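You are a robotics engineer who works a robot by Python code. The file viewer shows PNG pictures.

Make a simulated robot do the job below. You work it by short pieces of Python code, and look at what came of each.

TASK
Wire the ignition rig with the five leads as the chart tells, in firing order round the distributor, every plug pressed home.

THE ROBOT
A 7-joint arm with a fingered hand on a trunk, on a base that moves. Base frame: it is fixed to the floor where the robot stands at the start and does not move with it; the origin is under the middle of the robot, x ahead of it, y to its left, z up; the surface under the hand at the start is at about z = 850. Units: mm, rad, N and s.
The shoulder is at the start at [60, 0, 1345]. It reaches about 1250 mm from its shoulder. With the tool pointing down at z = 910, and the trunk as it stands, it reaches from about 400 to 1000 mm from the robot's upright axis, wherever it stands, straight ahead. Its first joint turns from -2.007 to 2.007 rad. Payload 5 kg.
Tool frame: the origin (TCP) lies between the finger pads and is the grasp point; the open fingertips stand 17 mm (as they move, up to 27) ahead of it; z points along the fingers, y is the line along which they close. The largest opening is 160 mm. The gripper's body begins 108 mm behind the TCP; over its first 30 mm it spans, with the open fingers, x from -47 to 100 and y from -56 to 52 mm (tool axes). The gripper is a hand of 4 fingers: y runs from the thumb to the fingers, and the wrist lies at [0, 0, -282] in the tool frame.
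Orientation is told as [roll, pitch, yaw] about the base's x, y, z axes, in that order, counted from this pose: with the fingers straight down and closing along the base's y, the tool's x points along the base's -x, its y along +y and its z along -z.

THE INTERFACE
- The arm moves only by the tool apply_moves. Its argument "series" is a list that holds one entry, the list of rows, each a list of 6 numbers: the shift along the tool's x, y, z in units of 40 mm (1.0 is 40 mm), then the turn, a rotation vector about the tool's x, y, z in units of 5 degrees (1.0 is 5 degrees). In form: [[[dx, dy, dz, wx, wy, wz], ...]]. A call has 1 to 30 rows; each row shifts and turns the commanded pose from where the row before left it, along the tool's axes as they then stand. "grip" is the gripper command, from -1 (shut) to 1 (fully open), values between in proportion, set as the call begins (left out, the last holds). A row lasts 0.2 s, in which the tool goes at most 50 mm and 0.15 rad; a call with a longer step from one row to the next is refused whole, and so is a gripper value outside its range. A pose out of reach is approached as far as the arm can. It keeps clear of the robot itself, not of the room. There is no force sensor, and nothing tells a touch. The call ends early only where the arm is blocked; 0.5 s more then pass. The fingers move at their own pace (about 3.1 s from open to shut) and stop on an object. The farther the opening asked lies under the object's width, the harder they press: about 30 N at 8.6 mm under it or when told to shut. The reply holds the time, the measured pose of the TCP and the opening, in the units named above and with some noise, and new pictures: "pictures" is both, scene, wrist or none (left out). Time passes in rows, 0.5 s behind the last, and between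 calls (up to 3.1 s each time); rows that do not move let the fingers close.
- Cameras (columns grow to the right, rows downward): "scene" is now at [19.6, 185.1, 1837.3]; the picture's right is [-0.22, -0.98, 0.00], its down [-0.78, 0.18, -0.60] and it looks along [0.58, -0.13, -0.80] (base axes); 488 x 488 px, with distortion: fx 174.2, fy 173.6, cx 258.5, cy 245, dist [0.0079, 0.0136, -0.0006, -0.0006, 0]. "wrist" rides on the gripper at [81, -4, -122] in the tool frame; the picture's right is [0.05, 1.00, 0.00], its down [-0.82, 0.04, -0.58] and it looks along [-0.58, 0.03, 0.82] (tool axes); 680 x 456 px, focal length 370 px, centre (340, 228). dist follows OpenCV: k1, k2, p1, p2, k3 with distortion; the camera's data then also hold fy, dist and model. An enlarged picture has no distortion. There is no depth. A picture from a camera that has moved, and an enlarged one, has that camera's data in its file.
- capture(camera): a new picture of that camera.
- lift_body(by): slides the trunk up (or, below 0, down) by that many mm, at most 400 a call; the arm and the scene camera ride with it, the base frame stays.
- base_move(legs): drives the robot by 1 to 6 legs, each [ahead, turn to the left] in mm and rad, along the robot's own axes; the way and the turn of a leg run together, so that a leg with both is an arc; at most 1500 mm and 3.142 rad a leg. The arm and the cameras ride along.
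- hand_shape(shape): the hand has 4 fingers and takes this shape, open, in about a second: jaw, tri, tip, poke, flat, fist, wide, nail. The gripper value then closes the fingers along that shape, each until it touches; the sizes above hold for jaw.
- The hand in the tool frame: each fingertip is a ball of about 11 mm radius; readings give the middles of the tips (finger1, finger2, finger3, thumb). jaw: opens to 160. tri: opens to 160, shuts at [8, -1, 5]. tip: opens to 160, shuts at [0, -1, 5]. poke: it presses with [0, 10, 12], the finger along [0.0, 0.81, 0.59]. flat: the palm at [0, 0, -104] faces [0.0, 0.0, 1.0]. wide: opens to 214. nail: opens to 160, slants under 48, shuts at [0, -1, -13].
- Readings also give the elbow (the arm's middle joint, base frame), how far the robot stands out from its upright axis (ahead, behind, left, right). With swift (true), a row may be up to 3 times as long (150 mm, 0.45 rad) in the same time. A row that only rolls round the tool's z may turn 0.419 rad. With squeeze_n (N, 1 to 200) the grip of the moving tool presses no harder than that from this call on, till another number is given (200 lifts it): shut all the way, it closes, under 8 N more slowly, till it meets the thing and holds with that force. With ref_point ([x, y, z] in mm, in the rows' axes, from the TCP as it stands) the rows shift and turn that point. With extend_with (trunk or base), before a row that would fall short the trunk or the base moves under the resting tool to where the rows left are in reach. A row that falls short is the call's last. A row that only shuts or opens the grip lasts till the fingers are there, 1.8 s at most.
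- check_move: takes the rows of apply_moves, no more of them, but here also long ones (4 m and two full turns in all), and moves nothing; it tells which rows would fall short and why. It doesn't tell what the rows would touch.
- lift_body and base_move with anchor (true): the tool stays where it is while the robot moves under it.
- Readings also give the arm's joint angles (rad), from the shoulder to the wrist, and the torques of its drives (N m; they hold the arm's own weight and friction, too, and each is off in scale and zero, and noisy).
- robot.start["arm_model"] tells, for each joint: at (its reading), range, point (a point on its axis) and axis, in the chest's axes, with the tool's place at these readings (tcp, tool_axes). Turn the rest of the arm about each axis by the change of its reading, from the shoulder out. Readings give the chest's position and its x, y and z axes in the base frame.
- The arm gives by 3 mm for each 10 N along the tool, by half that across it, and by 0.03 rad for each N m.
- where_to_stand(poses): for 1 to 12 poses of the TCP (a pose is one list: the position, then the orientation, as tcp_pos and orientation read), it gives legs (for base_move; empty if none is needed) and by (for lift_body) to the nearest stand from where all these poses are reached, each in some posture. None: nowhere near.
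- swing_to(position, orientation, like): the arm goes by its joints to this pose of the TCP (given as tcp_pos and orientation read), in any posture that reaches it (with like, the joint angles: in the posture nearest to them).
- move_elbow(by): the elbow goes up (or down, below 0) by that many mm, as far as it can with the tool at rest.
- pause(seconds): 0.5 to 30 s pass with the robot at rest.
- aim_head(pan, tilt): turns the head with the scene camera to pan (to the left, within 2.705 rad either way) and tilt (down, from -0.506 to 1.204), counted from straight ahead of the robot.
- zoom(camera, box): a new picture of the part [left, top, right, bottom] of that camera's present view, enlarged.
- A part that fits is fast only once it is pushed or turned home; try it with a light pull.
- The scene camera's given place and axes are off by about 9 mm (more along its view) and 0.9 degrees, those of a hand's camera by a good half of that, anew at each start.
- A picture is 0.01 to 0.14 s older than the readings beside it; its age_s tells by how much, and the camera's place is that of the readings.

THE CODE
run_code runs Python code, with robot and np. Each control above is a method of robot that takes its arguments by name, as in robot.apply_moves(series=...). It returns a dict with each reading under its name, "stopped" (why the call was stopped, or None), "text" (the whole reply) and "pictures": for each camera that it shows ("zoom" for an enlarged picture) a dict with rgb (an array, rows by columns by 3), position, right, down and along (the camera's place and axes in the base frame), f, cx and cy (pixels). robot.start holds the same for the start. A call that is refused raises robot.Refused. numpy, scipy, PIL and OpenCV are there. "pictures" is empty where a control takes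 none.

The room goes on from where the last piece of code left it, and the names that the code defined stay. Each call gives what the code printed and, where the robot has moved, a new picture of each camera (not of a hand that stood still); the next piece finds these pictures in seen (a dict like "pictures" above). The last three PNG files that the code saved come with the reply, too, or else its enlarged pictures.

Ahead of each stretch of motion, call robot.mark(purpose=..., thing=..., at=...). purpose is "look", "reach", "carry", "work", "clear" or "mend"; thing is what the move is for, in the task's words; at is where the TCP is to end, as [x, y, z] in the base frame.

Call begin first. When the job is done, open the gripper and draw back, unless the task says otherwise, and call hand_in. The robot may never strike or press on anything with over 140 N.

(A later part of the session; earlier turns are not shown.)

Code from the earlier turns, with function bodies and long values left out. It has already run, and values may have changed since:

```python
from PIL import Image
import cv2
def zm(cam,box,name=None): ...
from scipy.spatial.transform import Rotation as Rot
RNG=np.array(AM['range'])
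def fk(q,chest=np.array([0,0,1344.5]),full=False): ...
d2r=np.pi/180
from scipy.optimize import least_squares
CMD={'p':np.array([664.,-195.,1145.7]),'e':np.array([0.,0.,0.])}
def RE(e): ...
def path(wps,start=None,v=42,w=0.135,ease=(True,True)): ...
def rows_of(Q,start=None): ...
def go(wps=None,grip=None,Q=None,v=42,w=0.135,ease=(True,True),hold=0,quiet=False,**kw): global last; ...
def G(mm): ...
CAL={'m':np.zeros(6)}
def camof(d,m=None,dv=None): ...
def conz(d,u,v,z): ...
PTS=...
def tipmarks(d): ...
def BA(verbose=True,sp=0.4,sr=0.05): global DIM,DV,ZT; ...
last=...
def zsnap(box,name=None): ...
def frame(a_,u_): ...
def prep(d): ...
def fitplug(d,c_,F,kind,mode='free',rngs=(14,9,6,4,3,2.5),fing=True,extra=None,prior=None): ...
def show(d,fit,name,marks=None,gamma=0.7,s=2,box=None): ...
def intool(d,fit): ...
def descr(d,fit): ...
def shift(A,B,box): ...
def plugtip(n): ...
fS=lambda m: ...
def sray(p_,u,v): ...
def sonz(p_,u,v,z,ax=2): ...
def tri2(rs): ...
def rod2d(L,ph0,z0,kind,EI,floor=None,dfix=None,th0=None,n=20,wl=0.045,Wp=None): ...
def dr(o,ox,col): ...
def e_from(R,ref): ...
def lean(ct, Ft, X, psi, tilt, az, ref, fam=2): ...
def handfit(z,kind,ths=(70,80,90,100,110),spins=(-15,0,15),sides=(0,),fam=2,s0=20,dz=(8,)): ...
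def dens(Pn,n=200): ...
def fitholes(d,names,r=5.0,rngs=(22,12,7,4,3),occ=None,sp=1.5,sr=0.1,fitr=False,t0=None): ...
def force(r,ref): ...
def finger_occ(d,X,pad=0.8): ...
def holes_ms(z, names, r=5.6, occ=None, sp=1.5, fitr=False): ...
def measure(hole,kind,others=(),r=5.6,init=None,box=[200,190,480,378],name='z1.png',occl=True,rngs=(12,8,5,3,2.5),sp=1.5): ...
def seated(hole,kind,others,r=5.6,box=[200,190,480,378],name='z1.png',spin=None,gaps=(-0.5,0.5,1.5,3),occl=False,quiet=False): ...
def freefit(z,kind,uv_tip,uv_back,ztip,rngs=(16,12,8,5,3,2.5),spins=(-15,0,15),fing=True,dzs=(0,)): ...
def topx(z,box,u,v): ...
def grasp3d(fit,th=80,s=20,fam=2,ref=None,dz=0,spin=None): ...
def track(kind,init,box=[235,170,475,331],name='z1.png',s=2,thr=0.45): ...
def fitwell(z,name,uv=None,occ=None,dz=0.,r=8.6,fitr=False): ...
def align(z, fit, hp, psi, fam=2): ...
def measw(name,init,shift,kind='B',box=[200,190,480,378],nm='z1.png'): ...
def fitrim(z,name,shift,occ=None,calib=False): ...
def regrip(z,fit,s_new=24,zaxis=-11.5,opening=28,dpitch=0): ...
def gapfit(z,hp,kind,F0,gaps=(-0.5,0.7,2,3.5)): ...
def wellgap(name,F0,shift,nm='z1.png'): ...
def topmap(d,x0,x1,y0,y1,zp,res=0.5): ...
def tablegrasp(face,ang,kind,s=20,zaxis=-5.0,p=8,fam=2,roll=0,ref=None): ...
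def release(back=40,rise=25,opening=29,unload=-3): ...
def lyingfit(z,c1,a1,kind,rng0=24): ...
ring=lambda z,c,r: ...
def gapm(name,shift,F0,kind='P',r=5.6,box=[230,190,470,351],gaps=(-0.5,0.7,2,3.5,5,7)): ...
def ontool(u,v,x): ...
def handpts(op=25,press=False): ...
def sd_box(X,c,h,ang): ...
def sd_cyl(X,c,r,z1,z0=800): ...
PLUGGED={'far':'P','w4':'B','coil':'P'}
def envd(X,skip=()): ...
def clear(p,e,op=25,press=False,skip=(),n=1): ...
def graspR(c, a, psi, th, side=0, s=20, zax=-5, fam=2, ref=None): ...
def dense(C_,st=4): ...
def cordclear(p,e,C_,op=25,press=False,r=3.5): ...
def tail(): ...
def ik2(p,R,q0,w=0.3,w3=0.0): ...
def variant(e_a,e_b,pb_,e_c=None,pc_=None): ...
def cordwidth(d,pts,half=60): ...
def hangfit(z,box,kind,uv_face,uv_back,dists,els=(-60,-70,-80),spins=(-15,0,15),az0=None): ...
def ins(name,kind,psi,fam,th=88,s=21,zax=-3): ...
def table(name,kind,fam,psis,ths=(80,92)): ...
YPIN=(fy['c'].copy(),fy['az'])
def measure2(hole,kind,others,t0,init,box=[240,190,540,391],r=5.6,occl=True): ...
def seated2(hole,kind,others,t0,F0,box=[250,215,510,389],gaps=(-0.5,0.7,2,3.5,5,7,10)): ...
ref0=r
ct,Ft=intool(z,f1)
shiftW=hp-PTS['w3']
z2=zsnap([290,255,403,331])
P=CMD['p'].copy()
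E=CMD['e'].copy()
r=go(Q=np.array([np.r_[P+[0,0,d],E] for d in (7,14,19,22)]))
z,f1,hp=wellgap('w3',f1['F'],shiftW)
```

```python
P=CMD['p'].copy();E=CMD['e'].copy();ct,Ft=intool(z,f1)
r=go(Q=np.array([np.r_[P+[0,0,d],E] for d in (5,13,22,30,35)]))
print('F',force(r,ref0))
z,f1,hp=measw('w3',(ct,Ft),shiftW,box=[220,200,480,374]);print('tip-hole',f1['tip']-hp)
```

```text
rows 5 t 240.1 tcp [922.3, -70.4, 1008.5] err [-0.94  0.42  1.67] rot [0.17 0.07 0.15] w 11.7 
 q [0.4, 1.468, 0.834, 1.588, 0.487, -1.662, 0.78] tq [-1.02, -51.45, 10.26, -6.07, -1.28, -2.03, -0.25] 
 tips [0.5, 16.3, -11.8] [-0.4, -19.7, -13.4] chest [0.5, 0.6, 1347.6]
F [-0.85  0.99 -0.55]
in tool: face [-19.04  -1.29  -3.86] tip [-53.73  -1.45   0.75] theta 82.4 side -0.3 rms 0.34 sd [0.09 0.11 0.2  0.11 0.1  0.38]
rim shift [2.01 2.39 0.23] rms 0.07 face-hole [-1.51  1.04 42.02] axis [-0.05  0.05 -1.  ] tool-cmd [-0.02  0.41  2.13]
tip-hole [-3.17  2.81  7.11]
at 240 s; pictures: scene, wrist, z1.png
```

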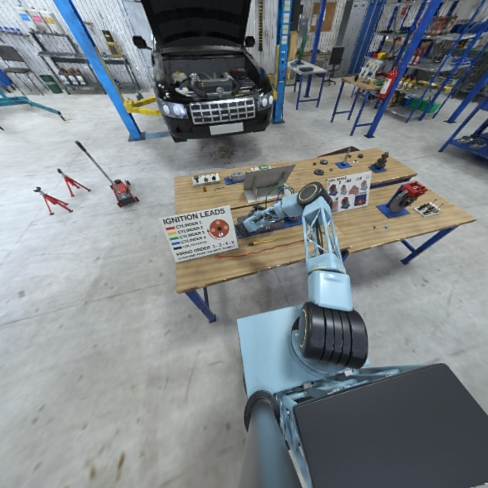

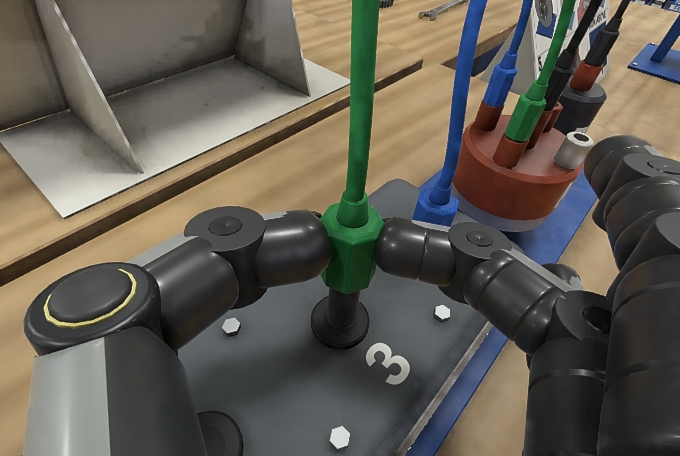

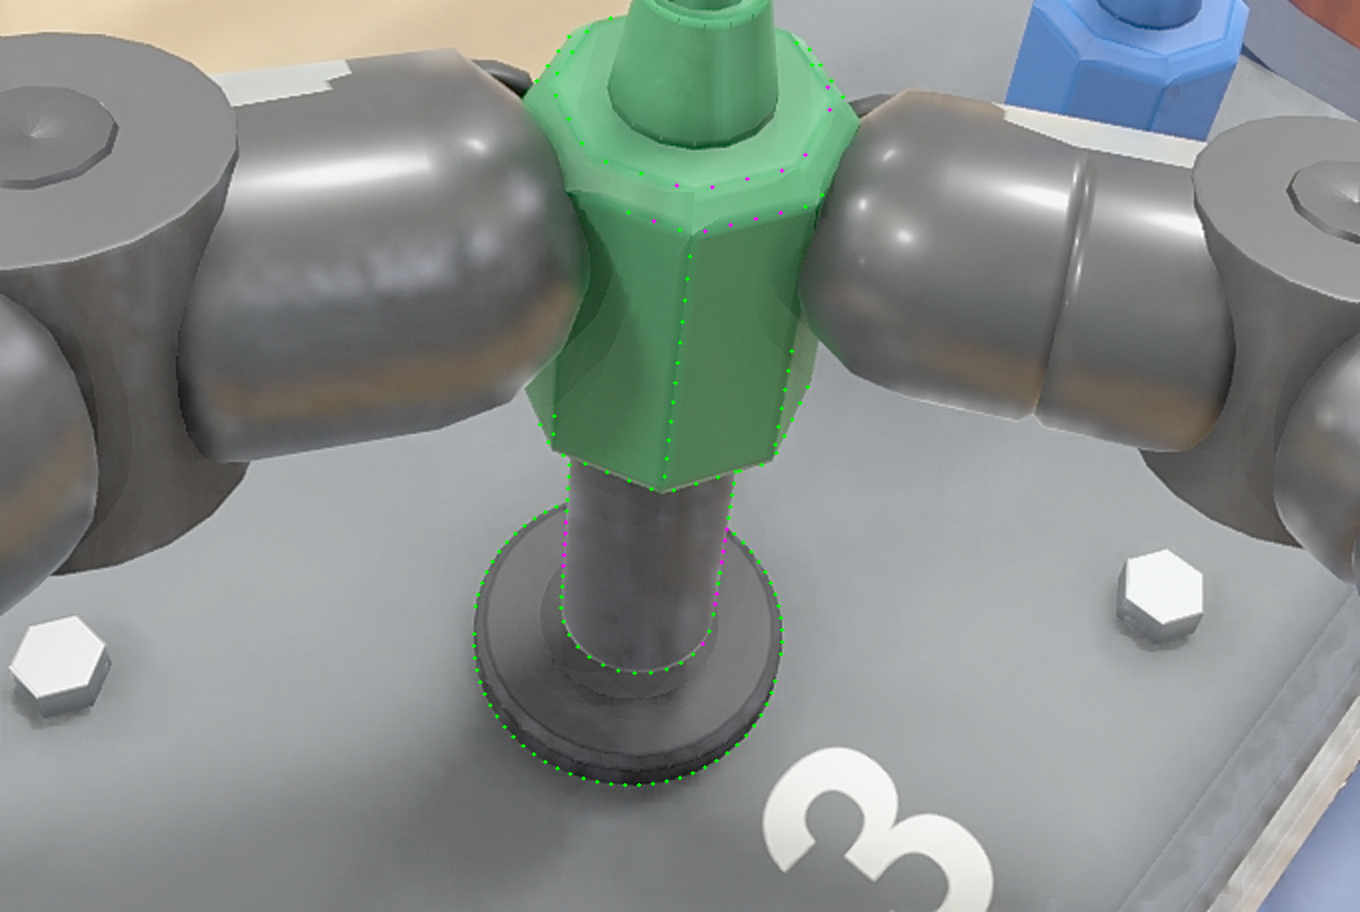

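```python
Pold=CMD['p'].copy();Eold=CMD['e'].copy()
Ps,Es=align(z,f1,hp,-45);print(Ps,Es);ct,Ft=intool(z,f1);Es=Es+[0,-0.7,0];Ps=Ps+RE(Es+[0,0.7,0])@(ct+Ft[:,2]*35)-RE(Es)@(ct+Ft[:,2]*35)
robot.mark(purpose='work',thing='green lead boot into well 3',at=[923,-71,966])
r=go(Q=np.array([np.r_[Ps+[0,0,40.5],Es],np.r_[Ps+[0,0,38],Es]]));ref0=r
z,f1,hp=measw('w3',(ct,Ft),shiftW,box=[220,200,480,374]);print('tip-hole',f1['tip']-hp)
```

```text
[923.87 -70.96 965.29] [-225.41   82.41    0.36]
rows 2 t 241.0 tcp [925.1, -72.6, 1005.2] err [ 0.77 -1.18  1.99] rot [-0.17 -0.24  0.14] w 11.7 
 q [0.375, 1.487, 0.803, 1.557, 0.452, -1.696, 0.801] tq [-0.14, -50.62, 10.39, -5.53, -1.18, -2.12, -0.25] 
 tips [0.5, 16.3, -11.8] [-0.4, -19.7, -13.4] chest [0.7, 0.8, 1347.5]
in tool: face [-19.11  -1.27  -3.78] tip [-53.81  -1.44   0.78] theta 82.5 side -0.3 rms 0.41 sd [0.1  0.13 0.2  0.11 0.1  0.47]
rim shift [2.03 3.04 0.97] rms 0.09 face-hole [ 1.   -1.77 37.76] axis [-0.01  0.01 -1.  ] tool-cmd [ 0.61 -0.29  2.75]
tip-hole [ 0.73 -1.53  2.77]
at 241 s; pictures: scene, wrist, z1.png
```

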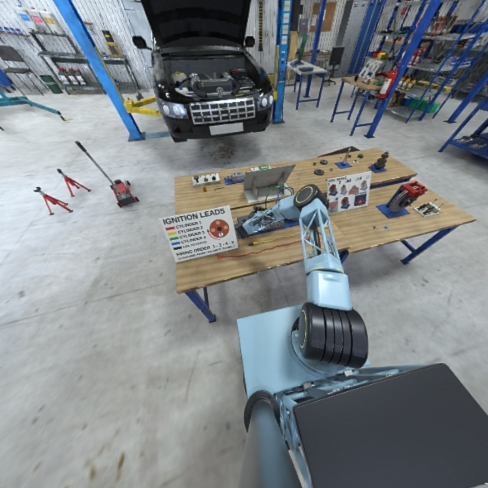

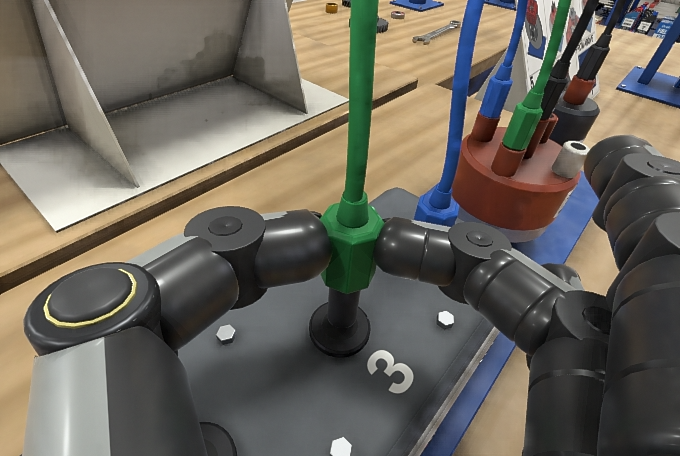

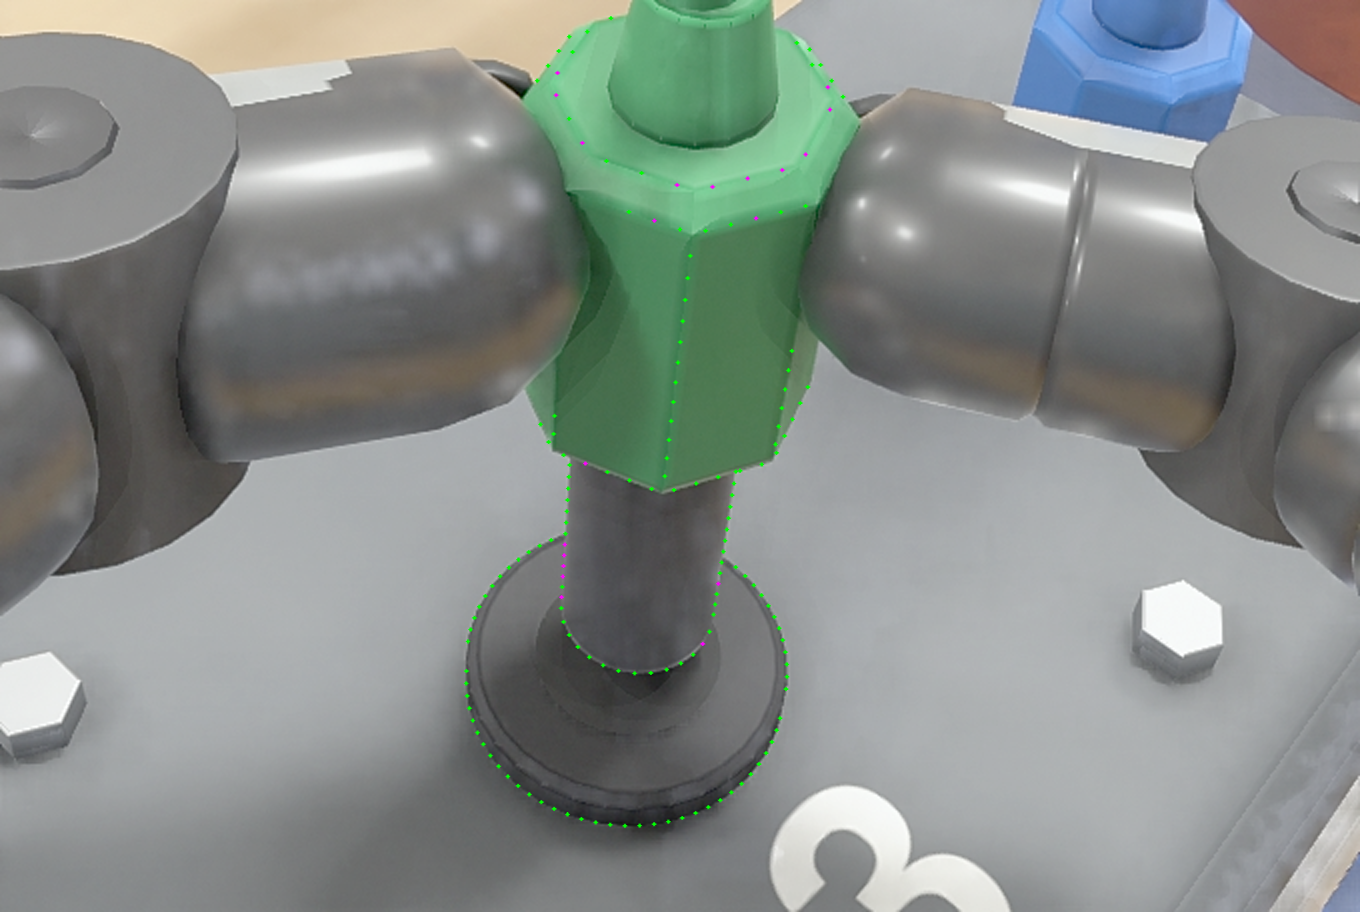

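```python
P=CMD['p']+[-0.6,1.3,0];E=CMD['e'].copy();ct,Ft=intool(z,f1)
Q=[]
for d in (0.5,4,9,16,24,32,39,44,48,50.5,50.5):
    f=np.clip((d-12)/25,0,1);Q.append(np.r_[P+[0,0,-d]+f*np.r_[(Pold-P)[:2],0],E+(Eold+[0,1,0]-E)*f])
r=go(Q=np.array(Q));print('F',force(r,ref0))
z,f1,hp=wellgap('w3',f1['F'],shiftW)
z2=zsnap([290,255,403,331]);show(z2,None,'z2.png',gamma=0.45,s=1)
```

```text
rows 11 t 243.3 tcp [923.5, -71.6, 966.1] err [ 0.26 -0.78 13.39] rot [ 0.   -0.54  0.01] w 12.2 
 q [0.37, 1.541, 0.799, 1.513, 0.438, -1.663, 0.813] tq [0.8, -24.1, 4.19, 1.61, 2.71, 5.48, -0.27] 
 tips [0.5, 16.3, -11.8] [-0.4, -19.7, -13.4] chest [-1.8, -0.2, 1345.8]
F [-7.54 -1.27 32.42]
in tool: face [-17.77  -0.89  -3.91] tip [-52.42  -0.89   1.03] theta 81.9 side 0.0 rms 0.28 sd [0.07 0.07 0.14 0.22 0.18 0.3 ]
GAP face-hole [ 0.12  0.   -0.56] axis [-0.02  0.03 -1.  ] tool-cmd [ 0.29 -0.86 13.05]
at 243 s; pictures: scene, wrist, z1.png, z2.png
```

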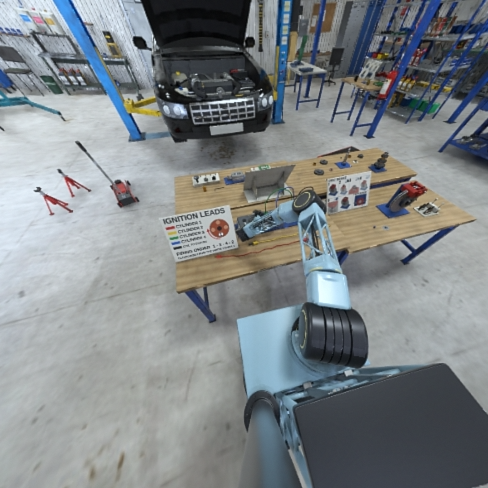

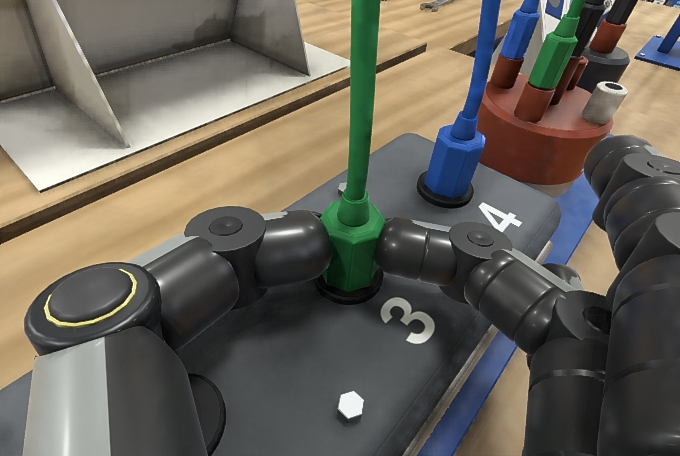

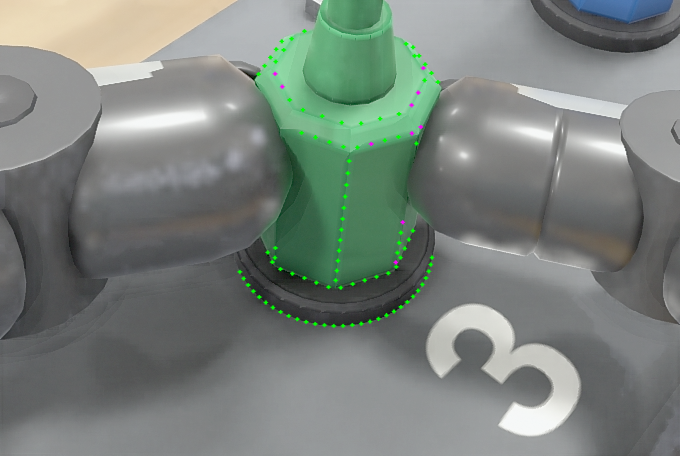

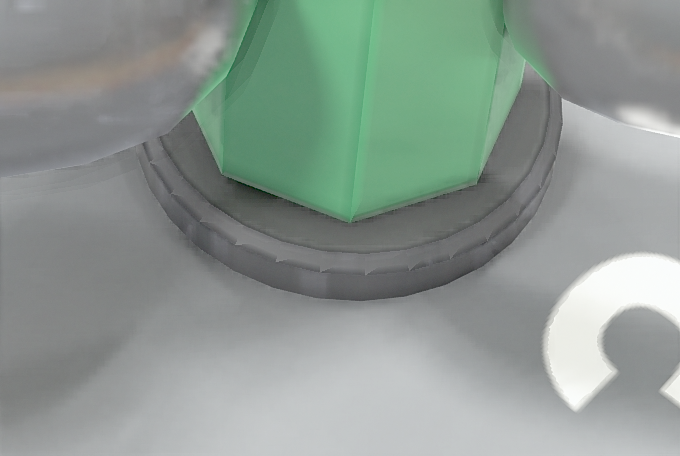

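```python
P=CMD['p'].copy();E=CMD['e'].copy()
r=go(Q=np.array([np.r_[P+[0,0,d],E] for d in (7,13,16.3)]))
print('F',force(r,ref0))
z,f1,hp=wellgap('w3',f1['F'],shiftW);PLUGGED['w3']='B'
zm('scene',[210,180,350,320],'s.png')
```

```text
rows 3 t 244.1 tcp [923.1, -71.5, 966.5] err [-0.14 -0.68 -2.51] rot [-0.02 -0.04  0.22] w 11.8 
 q [0.374, 1.531, 0.801, 1.527, 0.449, -1.662, 0.808] tq [2.12, -56.0, 10.1, -6.79, -1.55, -3.77, -0.31] 
 tips [0.1, 16.6, -11.3] [-0.4, -19.7, -13.4] chest [0.3, 0.2, 1345.4]
F [ 2.16  2.37 -5.56]
in tool: face [-17.77  -1.14  -3.48] tip [-52.32  -1.34   2.14] theta 80.8 side -0.3 rms 0.20 sd [0.06 0.1  0.16 0.21 0.18 0.31]
GAP face-hole [ 0.02  0.09 -0.32] axis [-0.01  0.02 -1.  ] tool-cmd [-0.32  0.36 -2.79]
at 244 s; pictures: scene, wrist, z1.png, s.png
```

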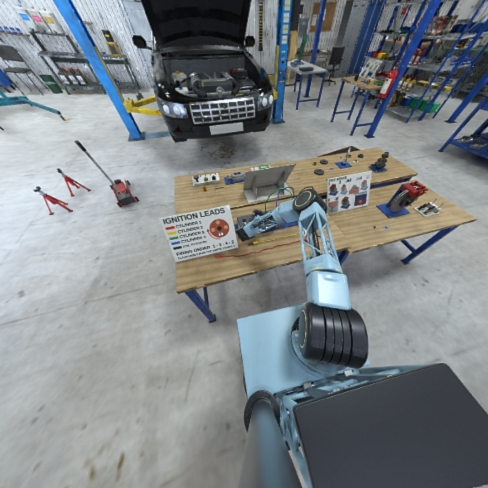

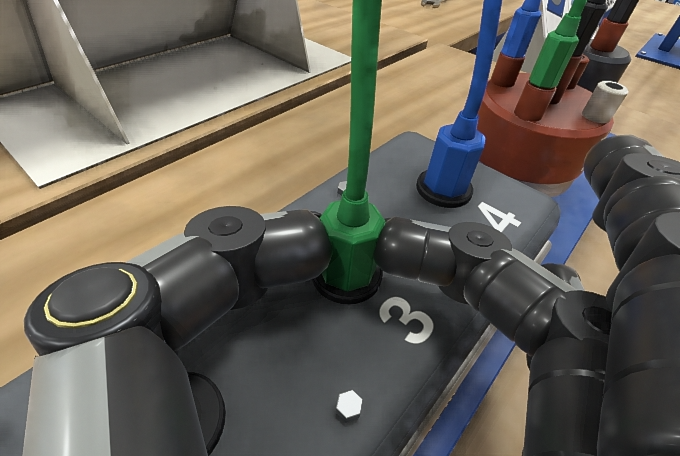

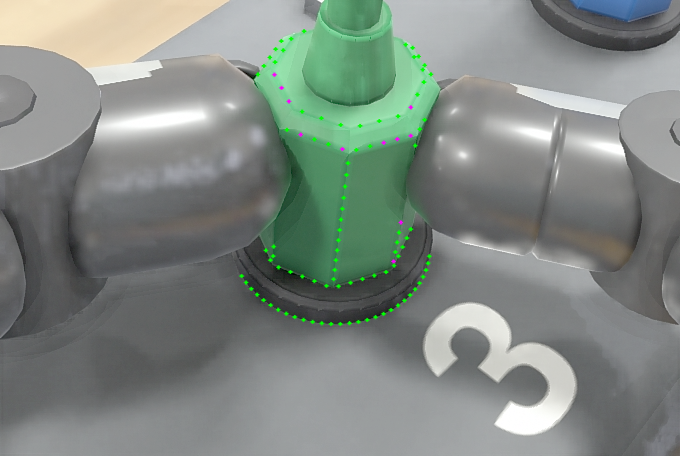

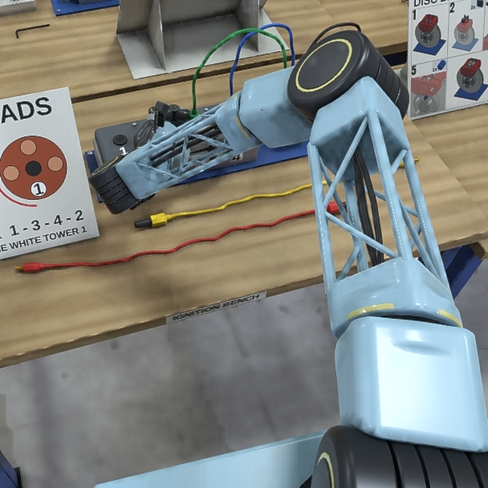

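```python
S1=zm('scene',[155,190,265,300])
def spj(S,X):
    o,C=camof(S,CAL['s']);q=(np.atleast_2d(X)-o)@C;return np.c_[S['cx']+S['f']*q[:,0]/q[:,2],S['cy']+S['f']*q[:,1]/q[:,2]]
a=cv2.resize(S1['rgb'],None,fx=2,fy=2,interpolation=cv2.INTER_CUBIC)
for X in [(745,175,850),(905,183,1104),(722,585,850),(882,593,1104),(692,321,858)]:
    u,v=spj(S1,np.array(X,float))[0]*2;cv2.drawMarker(a,(int(u),int(v)),(0,255,255),cv2.MARKER_CROSS,14,1)
Image.fromarray(a).save('s.png')
def scan(name,fam,psis,ths,kind='B',s=22):
    for th in ths:
        row=[]
        for psi in psis:
            p_,e_=ins(name,kind,psi,fam,th,s=s,zax=-7)
            f=lambda L:[x for x in L if not(x[1] in (name,'plug_'+name) and x[2] in('th0','f20'))][0]
            c1=f(clear(p_,e_,13,True,n=5));c2=f(clear(p_,e_,28,False,n=5));c=min(c1,c2);row.append('%d:%.0f %s/%s%s'%(psi,c[0],c[1][-6:],c[2][:-1],'(o)' if c2<c1 else ''))
        print(name,'fam',fam,'th',th,' | '.join(row))
scan('w2',2,(-50,-45,-40,-35,-30),(60,70,80))
PLUGGED['w2']='B'
scan('w1',2,(-35,-25,-15,-5,5),(40,50,60,70));scan('w1',1,(-30,-20,-10,0,10,20),(40,50,60,70))
del PLUGGED['w2']
print('w2 empty');scan('w1',2,(-25,-15,-5,5),(40,50,60,70));scan('w1',1,(30,40,50,60),(60,70,80))
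PLUGGED['w1']='B';print('middle');scan('w2',2,(-25,-20,-15,-10),(40,50,60));scan('w2',1,(10,15,20,25),(40,50,60));del PLUGGED['w1']
```

```text
w2 fam 2 th 60 -50:16 engine/th | -45:16 engine/th | -40:14 engine/sp-30 | -35:8 engine/sp-30 | -30:1 engine/sp-30
w2 fam 2 th 70 -50:10 chart/palm | -45:15 engine/th | -40:10 engine/sp-30 | -35:3 engine/sp-30 | -30:-4 engine/sp-30
w2 fam 2 th 80 -50:-4 chart/palm | -45:9 engine/palm | -40:6 engine/sp-30 | -35:-1 engine/sp-30 | -30:-8 engine/sp-30
w1 fam 2 th 40 -35:0 chart/palm | -25:3 engine/sp-30 | -15:-12 engine/sp-30 | -5:-13 engine/sp-30 | 5:-13 engine/sp-30
w1 fam 2 th 50 -35:-5 chart/palm | -25:-1 engine/sp-30 | -15:-15 engine/sp-30 | -5:-15 engine/sp-30 | 5:-15 engine/sp-30
w1 fam 2 th 60 -35:-10 chart/palm | -25:-6 engine/sp-30 | -15:-17 engine/sp-30 | -5:-17 engine/sp-30 | 5:-17 engine/sp-30
w1 fam 2 th 70 -35:-17 chart/palm | -25:-11 engine/sp-30 | -15:-17 engine/sp-30 | -5:-17 engine/sp-30 | 5:-17 engine/sp-30
w1 fam 1 th 40 -30:-11 chart/knuck | -20:-5 chart/sp30(o) | -10:-6 chart/sp30(o) | 0:-8 chart/sp30(o) | 10:-8 chart/sp30(o) | 20:-10 chart/sp30(o)
w1 fam 1 th 50 -30:-14 chart/knuck | -20:-7 chart/sp30(o) | -10:-6 chart/sp30(o) | 0:-6 chart/sp30(o) | 10:-6 chart/sp30(o) | 20:-8 chart/sp-30(o)
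w1 fam 1 th 60 -30:-19 chart/knuck | -20:-5 chart/sp30(o) | -10:-2 chart/sp30(o) | 0:-3 chart/sp-30(o) | 10:-7 chart/sp-30(o) | 20:-11 chart/sp-30(o)
w1 fam 1 th 70 -30:-26 chart/knuck | -20:-10 chart/knuck | -10:-3 chart/sp-30(o) | 0:-6 chart/sp-30(o) | 10:-8 chart/sp-30(o) | 20:-11 chart/sp-30(o)
w2 empty
w1 fam 2 th 40 -25:3 engine/sp-30 | -15:-12 engine/sp-30 | -5:-13 engine/sp-30 | 5:-13 engine/sp-30
w1 fam 2 th 50 -25:-1 engine/sp-30 | -15:-15 engine/sp-30 | -5:-15 engine/sp-30 | 5:-15 engine/sp-30
w1 fam 2 th 60 -25:-6 engine/sp-30 | -15:-17 engine/sp-30 | -5:-17 engine/sp-30 | 5:-17 engine/sp-30
w1 fam 2 th 70 -25:-11 engine/sp-30 | -15:-17 engine/sp-30 | -5:-17 engine/sp-30 | 5:-17 engine/sp-30
w1 fam 1 th 60 30:-14 chart/sp-30(o) | 40:-10 chart/sp30(o) | 50:-1 chart/sp-30 | 60:-3 engine/cam
w1 fam 1 th 70 30:-15 chart/sp-30(o) | 40:-7 chart/sp30(o) | 50:-3 chart/sp-30 | 60:-12 engine/cam
w1 fam 1 th 80 30:-13 chart/sp-30(o) | 40:-4 chart/sp30(o) | 50:-1 block/cam | 60:-20 block/cam
middle
w2 fam 2 th 40 -25:-15 lug_w1/th(o) | -20:-16 lug_w1/th(o) | -15:-12 engine/sp-30 | -10:-13 engine/sp-30
w2 fam 2 th 50 -25:-19 lug_w1/th(o) | -20:-14 lug_w1/th(o) | -15:-15 engine/sp-30 | -10:-15 engine/sp-30
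w2 fam 2 th 60 -25:-17 lug_w1/th(o) | -20:-14 engine/sp-30 | -15:-17 engine/sp-30 | -10:-17 engine/sp-30
w2 fam 1 th 40 10:-13 engine/sp30 | 15:-13 engine/sp30 | 20:-13 engine/sp30 | 25:-15 lug_w3/th(o)
w2 fam 1 th 50 10:-15 engine/sp30 | 15:-15 engine/sp30 | 20:-15 engine/sp30 | 25:-12 lug_w3/th(o)
w2 fam 1 th 60 10:-17 engine/sp30 | 15:-17 engine/sp30 | 20:-17 engine/sp30 | 25:-16 engine/sp30
at 244 s; pictures: s.png
```

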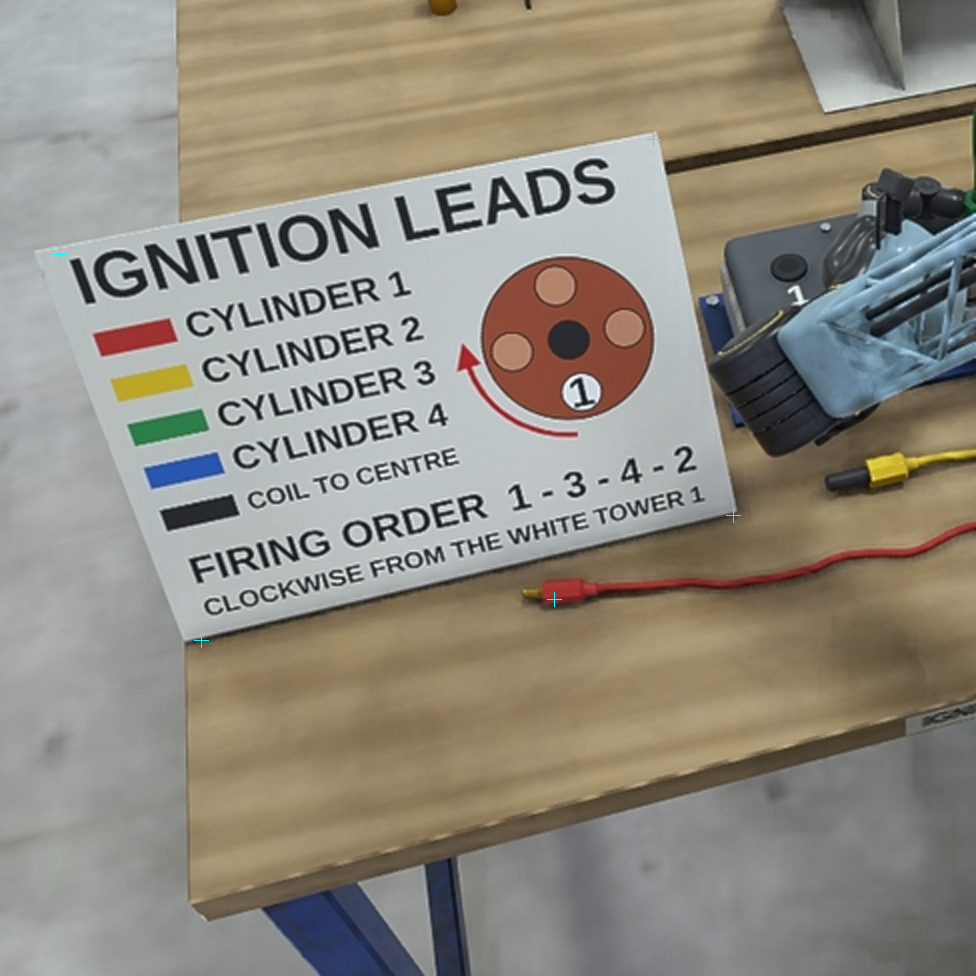

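```python
P=CMD['p'].copy();E=CMD['e'].copy();zt=RE(E)[:,2];st={'p':P+[0,0,-1.5],'e':E}
gp,ge=tablegrasp(YPIN[0][:2],YPIN[1],'P',s=21,zaxis=-4.3,p=8,fam=1,roll=7,ref=-267);print(gp,ge)
a_=np.array([np.sin(84*d2r),0,np.cos(84*d2r)]);Fy=frame(a_,np.array([0,0,-1.]));cy=np.array([0,-2.5,-3.5])+a_*21
def carryY(ct,Ft,ref,psi=25,hz=33):
    W=[];rt=np.array(PTS['right'])+[0.8,2,0.3]
    for X,ps,tilt,az in [((792,-480,965),80,66,95),((820,-420,1030),55,35,105),((873,-360,1030),psi+5,9,112),(rt+[0,0,hz],psi,0,112)]:
        p_,e_=lean(ct,Ft,np.array(X,float),ps,tilt,az,ref,fam=1);ref=e_;W.append((p_,e_))
    return W
W=[(P-zt*14+[0,0,3],E),(P-zt*65+[0,0,22],E+[0,-4,0]),(np.array([800,-150,1040.]),np.array([-238,45,2.])),(np.array([782,-400,1000.]),np.array([-260,16,5.])),(gp+[0,0,48],ge)]
Q=np.vstack([[np.r_[st['p'],E]]*2,path(W,start=st,v=45,w=0.135)])
print(len(Q),[clear(q[:3],q[3:],30,skip=('w3',))[0] for q in Q],robot.check_move(series=[rows_of(Q)])['text'][:200])
W2=carryY(cy,Fy,ge);print([(np.round(p),np.round(e)) for p,e in W2])
Qc=path(W+[(gp,ge)]+W2+[(W2[-1][0]-[0,0,45],W2[-1][1])],start=st,v=90,w=0.28,ease=(False,False));print(len(Qc),robot.check_move(series=[rows_of(Qc[:30])])['text'][:300])
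```

```text
[ 782.63 -509.15  854.49] [-266.85    8.      7.  ]
19 [7.3, 7.3, 18.8, 34.0, 56.9, 72.5, 85.5, 95.7, 82.9, 77.1, 81.8, 72.6, 63.3, 67.3, 79.2, 60.5, 47.9, 47.1, 49.7] every row is in reach
fingertips at the last pose, as now bent (base frame): [[691.0, -546.0, 913.0], [768.0, -510.0, 916.0], [687.0, -486.0, 906.0], [805.0, -507.0, 914.0]]
[(array([ 789., -460.,  970.]), array([-271.,  -19.,  -14.])), (array([ 817., -405., 1045.]), array([-299.,  -60.,  -26.])), (array([ 874., -353., 1050.]), array([-330.,  -83.,   -9.])), (array([ 937., -328., 1023.]), array([-335.,  -84.,    0.]))]
17 would fall short: row 16, 17 (row 16: the arm would meet the robot's body; short by 26.0 mm and 0.105 rad; another posture of the arm reaches the last pose; with extend_with the robot looks for a place from which the rows are in reach)
fingertips at the last pose, as now bent (base frame): [[899.0,
at 244 s; pictures: scene, wrist
```

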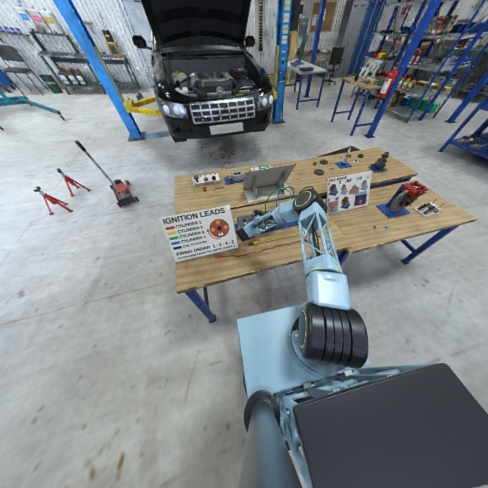

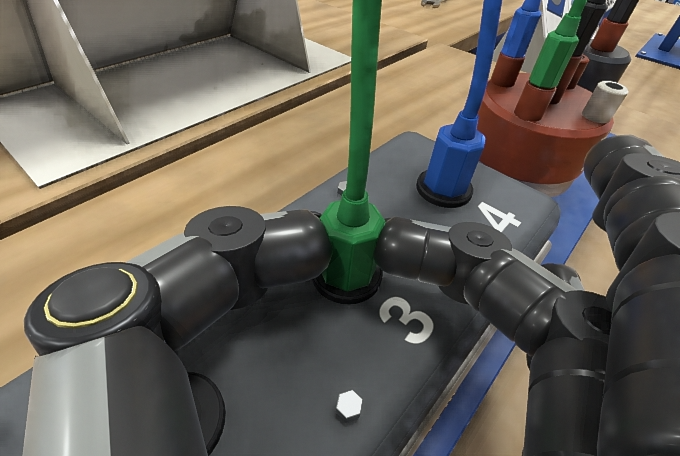

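```python
chest=np.array(last['chest position']);rng=np.random.default_rng(0)
def family(p,e,q3s=(-0.6,-0.3,0,0.3,0.6,0.9,1.2)):
    R=RE(e);out=[]
    for q3 in q3s:
        seen_=[]
        for q5,q6,q7 in [(0,-1,0),(0,-1,2.5),(0,-1,-2.5),(0,1,0),(0,1,2.5),(0,1,-2.5),(2,1,2),(-2,1,-2),(2,1,-2),(-2,1,2),(2,-1,0),(-2,-1,0)]:
            def f(x):
                q=np.r_[x[:2],q3,x[2:]];a,b=fk(q,chest);return np.r_[a-p,300*Rot.from_matrix(b@R.T).as_rotvec()]
            lo=np.delete(RNG[:,0],2);hi=np.delete(RNG[:,1],2)
            s=least_squares(f,[0.6+q3*0.5,1.2,1.6,q5,q6,q7],bounds=(lo,hi));q=np.r_[s.x[:2],q3,s.x[2:]]
            if np.linalg.norm(s.fun)<1 and not any(np.abs(q-x).max()<0.05 for x in seen_): seen_.append(q);print(np.round(q,2),'elbow',np.round(fk(q,chest,True)[2][3]))
print('pick');family(gp,ge,(0,0.4,0.8));print('insert');family(W2[-1][0]-[0,0,33],W2[-1][1],(0,0.4,0.8,1.2))
```

```text
pick
[ 0.56  1.41  0.    0.83 -0.23  0.93  2.66] elbow [ 485. -263. 1383.]
[ 0.71  1.44  0.4   0.83  2.44 -1.01 -0.29] elbow [ 450. -314. 1371.]
[ 0.71  1.44  0.4   0.83 -0.71  1.01  2.85] elbow [ 450. -314. 1371.]
[ 0.85  1.53  0.8   0.83  2.   -1.15 -0.18] elbow [ 415. -354. 1335.]
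[ 0.85  1.53  0.8   0.83 -1.14  1.15  2.97] elbow [ 415. -354. 1335.]
insert
[ 0.62  1.38  0.    1.24 -1.17 -1.23 -1.09] elbow [ 465. -290. 1397.]
[0.62 1.38 0.   1.23 1.97 1.23 2.05] elbow [ 465. -290. 1396.]
[ 0.86  1.43  0.4   1.24 -1.48 -0.98 -1.16] elbow [ 399. -367. 1376.]
[0.86 1.43 0.4  1.23 1.66 0.98 1.98] elbow [ 399. -367. 1376.]
[ 1.07  1.58  0.8   1.24 -1.88 -0.7  -1.12] elbow [ 327. -423. 1313.]
[1.07 1.58 0.8  1.23 1.26 0.7  2.02] elbow [ 327. -423. 1313.]
[ 1.22  1.81  1.2   1.24 -2.56 -0.46 -0.79] elbow [ 263. -438. 1213.]
[1.22 1.81 1.2  1.24 0.58 0.46 2.35] elbow [ 263. -438. 1213.]
at 244 s; pictures: none, as the robot has not moved
```

```python
def carryY(ct,Ft,ref,psis=(80,55,30),psi=25,hz=33,tilts=(66,35,9)):
    W=[];rt=np.array(PTS['right'])+[0.8,2,0.3]
    for X,ps,tilt,az in [((792,-480,965),psis[0],tilts[0],95),((820,-420,1030),psis[1],tilts[1],100),((873,-360,1030),psis[2],tilts[2],105),(rt+[0,0,hz],psi,0,112)]:
        p_,e_=lean(ct,Ft,np.array(X,float),ps,tilt,az,ref,fam=1);ref=e_;W.append((p_,e_))
    return W
def chain(Wl,v=70,w=0.2,start=None):
    Qc=path(Wl,start=start or st,v=v,w=w,ease=(False,False));t=robot.check_move(series=[rows_of(Qc[:30])])['text'].split('\n')[0];return len(Qc),t[:130]
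for psis in [(80,55,30),(65,30,22),(50,10,15),(40,-5,10),(30,-20,5)]:
    W2=carryY(cy,Fy,ge,psis);d=[RE(e)[:,2] for p,e in W2]
    print(psis,[(round(np.degrees(np.arctan2(x[1],x[0]))),round(np.degrees(-np.arcsin(x[2])))) for x in d],chain(W+[(gp,ge)]+W2+[(W2[-1][0]-[0,0,45],W2[-1][1])]))
```

```text
(80, 55, 30) [(54, 67), (46, 29), (29, 8), (25, 6)] (23, "would fall short: row 22, 23 (row 22: the arm would meet the robot's body; short by 42.0 mm and 0.122 rad; another posture of the ")
(65, 30, 22) [(32, 56), (23, 16), (21, 7), (25, 6)] (23, "would fall short: row 21, 22, 23 (row 21: the arm would meet the robot's body; short by 8.0 mm and 0.052 rad; another posture of t")
(50, 10, 15) [(20, 43), (7, 5), (14, 6), (25, 6)] (25, "would fall short: row 21, 22, 23, 24, 25 (row 21: the arm would meet the robot's body; short by 26.0 mm and 0.122 rad; another pos")
(40, -5, 10) [(15, 34), (-6, -4), (9, 5), (25, 6)] (27, "would fall short: row 25 (row 25: the arm would meet the robot's body; short by 22.0 mm and 0.14 rad; another posture of the arm r")
(30, -20, 5) [(10, 25), (-18, -12), (4, 4), (25, 6)] (29, "would fall short: row 27 (row 27: the arm would meet the robot's body; short by 10.0 mm and 0.07 rad; another posture of the arm r")
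at 244 s; pictures: scene, wrist
```

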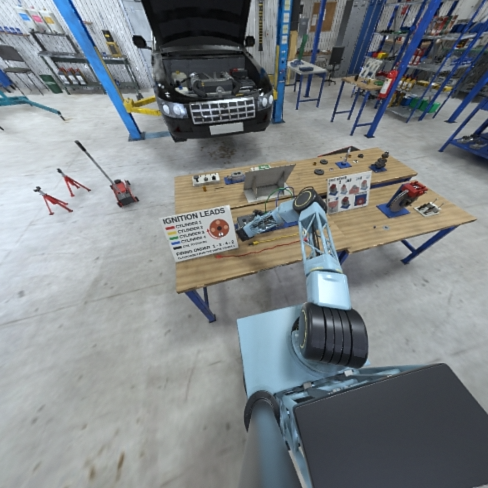

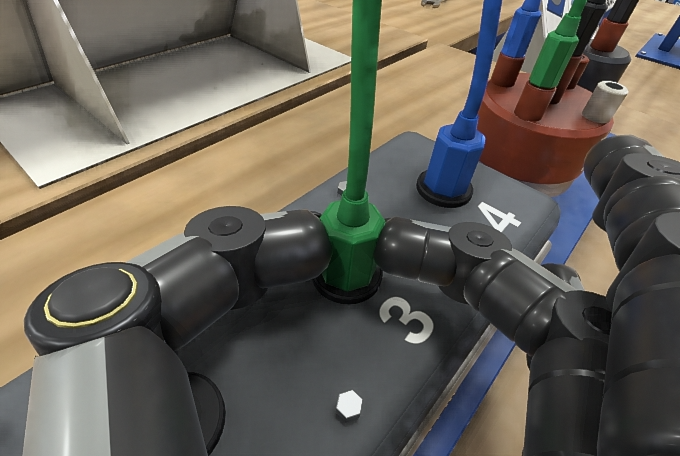

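```python
def pose_q(X,q3,q5,q6,q7,q0,ref):
    f=lambda x:fk(np.r_[x[0],x[1],q3,x[2],q5,q6,q7],chest)[0]-np.array(X,float)
    s=least_squares(f,q0);q=np.r_[s.x[0],s.x[1],q3,s.x[2],q5,q6,q7];p_,R_=fk(q,chest);return (p_,e_from(R_,ref)),q
W2=carryY(cy,Fy,ge)
for q3,q5a,q5b in [(0.8,0.2,-0.2),(0.8,0.0,-0.5),(1.1,0.2,-0.3),(0.5,0.1,-0.3)]:
    Wt=[(P-zt*14+[0,0,3],E),(P-zt*65+[0,0,22],E+[0,-4,0])];ref=E
    for X,a5,a6,a7 in [((800,-170,1040),q5a+0.15,-1.05,1.3),((790,-350,1030),(q5a+q5b)/2,-0.3,1.9),((782,-460,975),q5b-0.1,0.45,2.45)]:
        w_,q=pose_q(X,q3,a5,a6,a7,[0.8,1.3,1.6],ref);ref=w_[1];Wt.append(w_)
    Wt.append((gp+[0,0,48],ge))
    print(q3,q5a,q5b,[np.round(e) for p,e in Wt[2:5]],chain(Wt+[(gp,ge)]+W2+[(W2[-1][0]-[0,0,45],W2[-1][1])]))
```

```text
0.8 0.2 -0.2 [array([-218.,   54.,  -26.]), array([-249.,   17.,  -48.]), array([-277.,  -17.,  -33.])] (27, 'every row is in reach')
0.8 0.0 -0.5 [array([-210.,   58.,  -28.]), array([-230.,   30.,  -47.]), array([-254.,   -0.,  -30.])] (26, 'every row is in reach')
1.1 0.2 -0.3 [array([-237.,   38.,  -45.]), array([-290.,  -22.,  -62.]), array([-296.,  -39.,  -41.])] (31, 'every row is in reach')
0.5 0.1 -0.3 [array([-206.,   61.,  -11.]), array([-227.,   33.,  -32.]), array([-254.,    4.,  -21.])] (25, 'every row is in reach')
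at 244 s; pictures: scene, wrist
```

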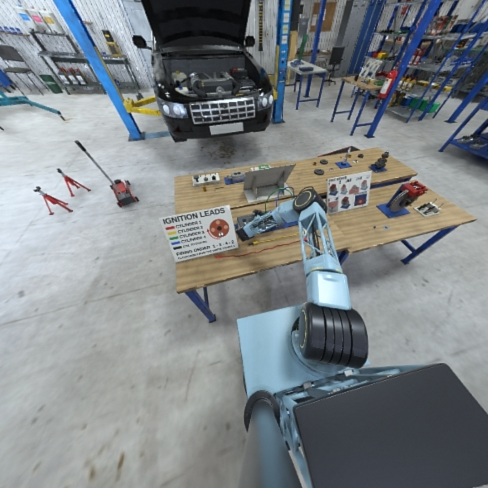

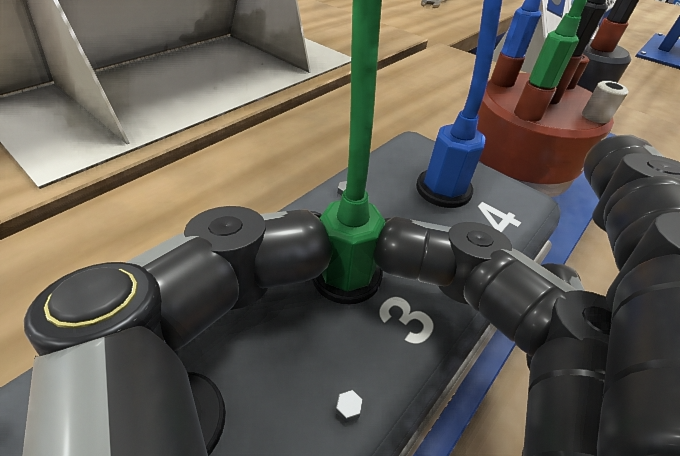

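```python
q3,q5a,q5b=0.65,0.05,-0.4
Wt=[(P-zt*14+[0,0,3],E),(P-zt*65+[0,0,22],E+[0,-4,0])];ref=E
for X,a5,a6,a7 in [((800,-170,1040),q5a+0.15,-1.05,1.3),((785,-350,1040),(q5a+q5b)/2,-0.3,1.9),((780,-460,985),q5b-0.1,0.45,2.45)]:
    w_,q=pose_q(X,q3,a5,a6,a7,[0.8,1.3,1.6],ref);ref=w_[1];Wt.append(w_)
Wt.append((gp+[0,0,48],ge))
Q=np.vstack([[np.r_[st['p'],E]]*2,path(Wt,start=st,v=45,w=0.135)])
Qr=path([(gp,ge)]+W2+[(W2[-1][0]-[0,0,45],W2[-1][1])],start={'p':Q[-1][:3],'e':Q[-1][3:]},v=110,w=0.33,ease=(False,False))
t=robot.check_move(series=[rows_of(np.vstack([Q,Qr])[:30])])['text'].split('\n')[0]
cl=[clear(q[:3],q[3:],30,skip=('w3',))[0] for q in Q];print(len(Q),len(Qr),t,cl)
if 'every row' in t and min(cl[3:])>15:
    robot.mark(purpose='reach',thing='yellow lead, plug for the distributor',at=[float(x) for x in gp])
    r=go(Q=Q,grip=G(29))
```

```text
23 8 every row is in reach [7.3, 7.3, 18.6, 33.8, 57.0, 75.6, 93.3, 106.7, 110.6, 112.9, 105.6, 100.1, 98.2, 99.4, 96.6, 92.0, 85.7, 78.8, 74.5, 71.7, 61.2, 54.1, 49.7]
rows 23 t 249.3 tcp [783.1, -511.6, 903.1] err [ 0.47 -2.45  0.61] rot [ 0.1  -0.13 -0.09] w 29.0 
 q [0.386, 1.37, -0.421, 0.887, 0.284, 0.956, 2.429] tq [-1.71, -59.44, -3.42, -14.96, -0.38, 0.03, -0.23] 
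 tips [-0.4, 25.1, -11.9] [-0.2, -27.4, -14.2] chest [-0.3, 0.0, 1350.3]
at 249 s; pictures: scene, wrist
```

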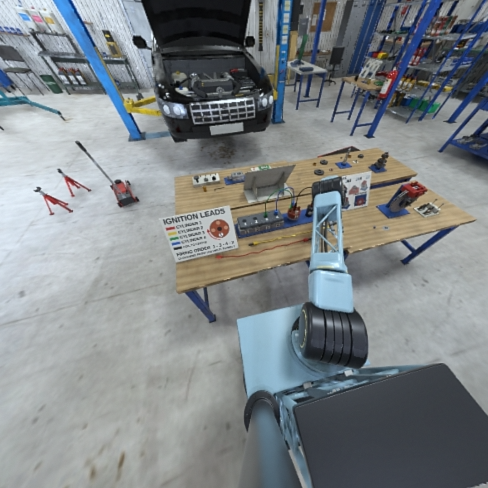

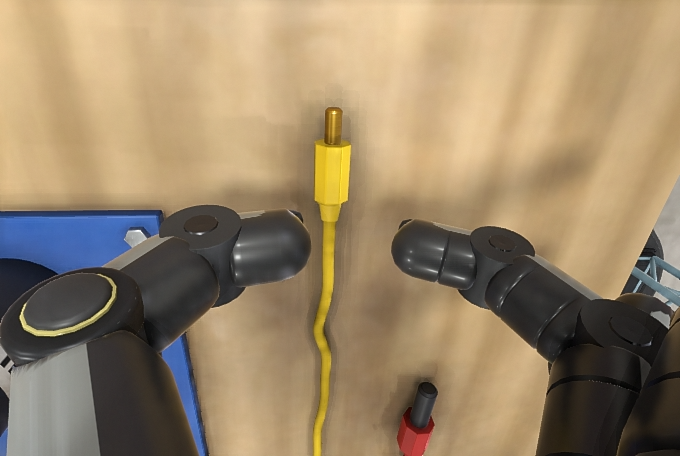

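```python
box=[235,90,455,237];z=zsnap(box);a0=np.array([np.cos(-87*d2r),np.sin(-87*d2r),0])
c1=conz(z,*topx(z,box,333,148),ZT+8.3);f1=lyingfit(z,c1,a0,'P');show(z,f1,'z1.png',s=1)
br=[350,365,486,456];zr=zsnap(br);cr=conz(zr,*topx(zr,br,417,424),ZT+11.1);fr=lyingfit(zr,cr,a0,'B');show(zr,fr,'z2.png',s=1)
RBOOT=(fr['c'].copy(),fr['az'])
```

```text
face [ 788.97 -532.67  858.66] az -86.7 el -1.4 rms 0.45 sd [0.05 0.07 0.32 0.37 0.54 0.12] tool-cmd [ 1.1  -1.15  1.1 ]
face [ 704.01 -328.28  861.89] az -89.8 el 0.1 rms 0.22 sd [0.15 0.34 0.24 0.16 0.27 0.1 ] tool-cmd [ 1.1  -1.15  1.1 ]
at 249 s; pictures: z1.png, z2.png
```

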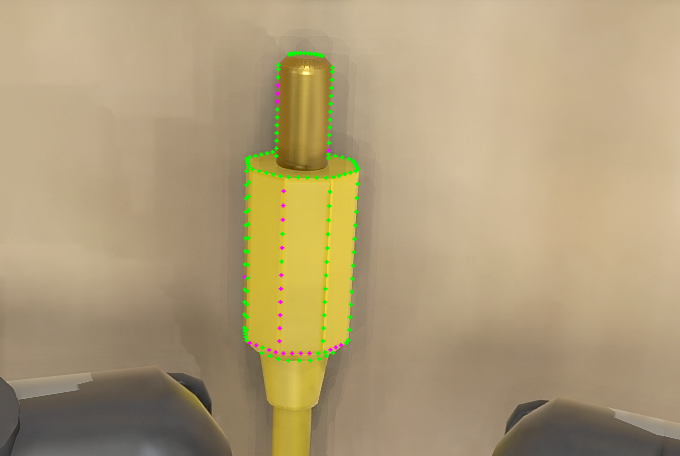

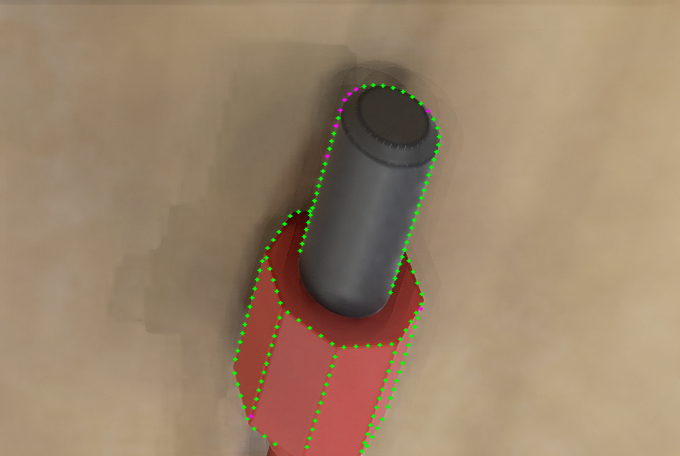

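```python
gp,ge=tablegrasp(f1['c'][:2],f1['az'],'P',s=21.5,zaxis=-4.3,p=10,fam=1,roll=7,ref=-267);gp=gp-[0.8,-1.0,0.2];print(gp,ge)
robot.mark(purpose='reach',thing='yellow lead, plug for the distributor',at=[float(x) for x in gp])
ref0=last
r=go([(gp+[0,0,20],ge),(gp,ge)],v=16);print('F',force(r,ref0),r['fingertips'])
z=zsnap([235,150,475,311]);f2=fitplug(z,f1['c'],f1['F'],'P',rngs=(18,12,8,5,3,2.5));descr(z,f2);ct,Ft=intool(z,f2);t_=ct[0]/Ft[0,2];print('s',t_,'axis at pinch',ct-Ft[:,2]*t_);show(z,f2,'z1.png',marks=tipmarks(z),s=1)
```

```text
[ 784.17 -511.11  854.31] [-266.66   10.      7.  ]
rows 5 t 250.7 tcp [784.9, -511.4, 855.0] err [ 0.73 -0.29  0.69] rot [ 0.06  0.12 -0.17] w 29.0 
 q [0.377, 1.45, -0.436, 0.834, 0.281, 0.915, 2.459] tq [-0.12, -59.72, -4.07, -13.99, -0.37, -0.15, -0.26] 
 tips [-0.4, 25.1, -11.9] [-0.2, -27.4, -14.2] chest [0.1, 0.2, 1350.2]
F [0.56 1.29 0.91] [[29.6, 123.4, -15.1], [-0.4, 25.1, -11.9], [-29.3, 123.0, -12.9], [-0.2, -27.4, -14.2]]
in tool: face [21.79 -2.26 -1.18] tip [37.49 -2.33  1.91] theta -78.9 side -0.2 rms 0.30 sd [0.05 0.07 0.22 0.29 0.38 0.1 ]
s 22.209810522933314 axis at pinch [ 0.   -2.18 -5.46]
at 251 s; pictures: scene, wrist, z1.png
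```

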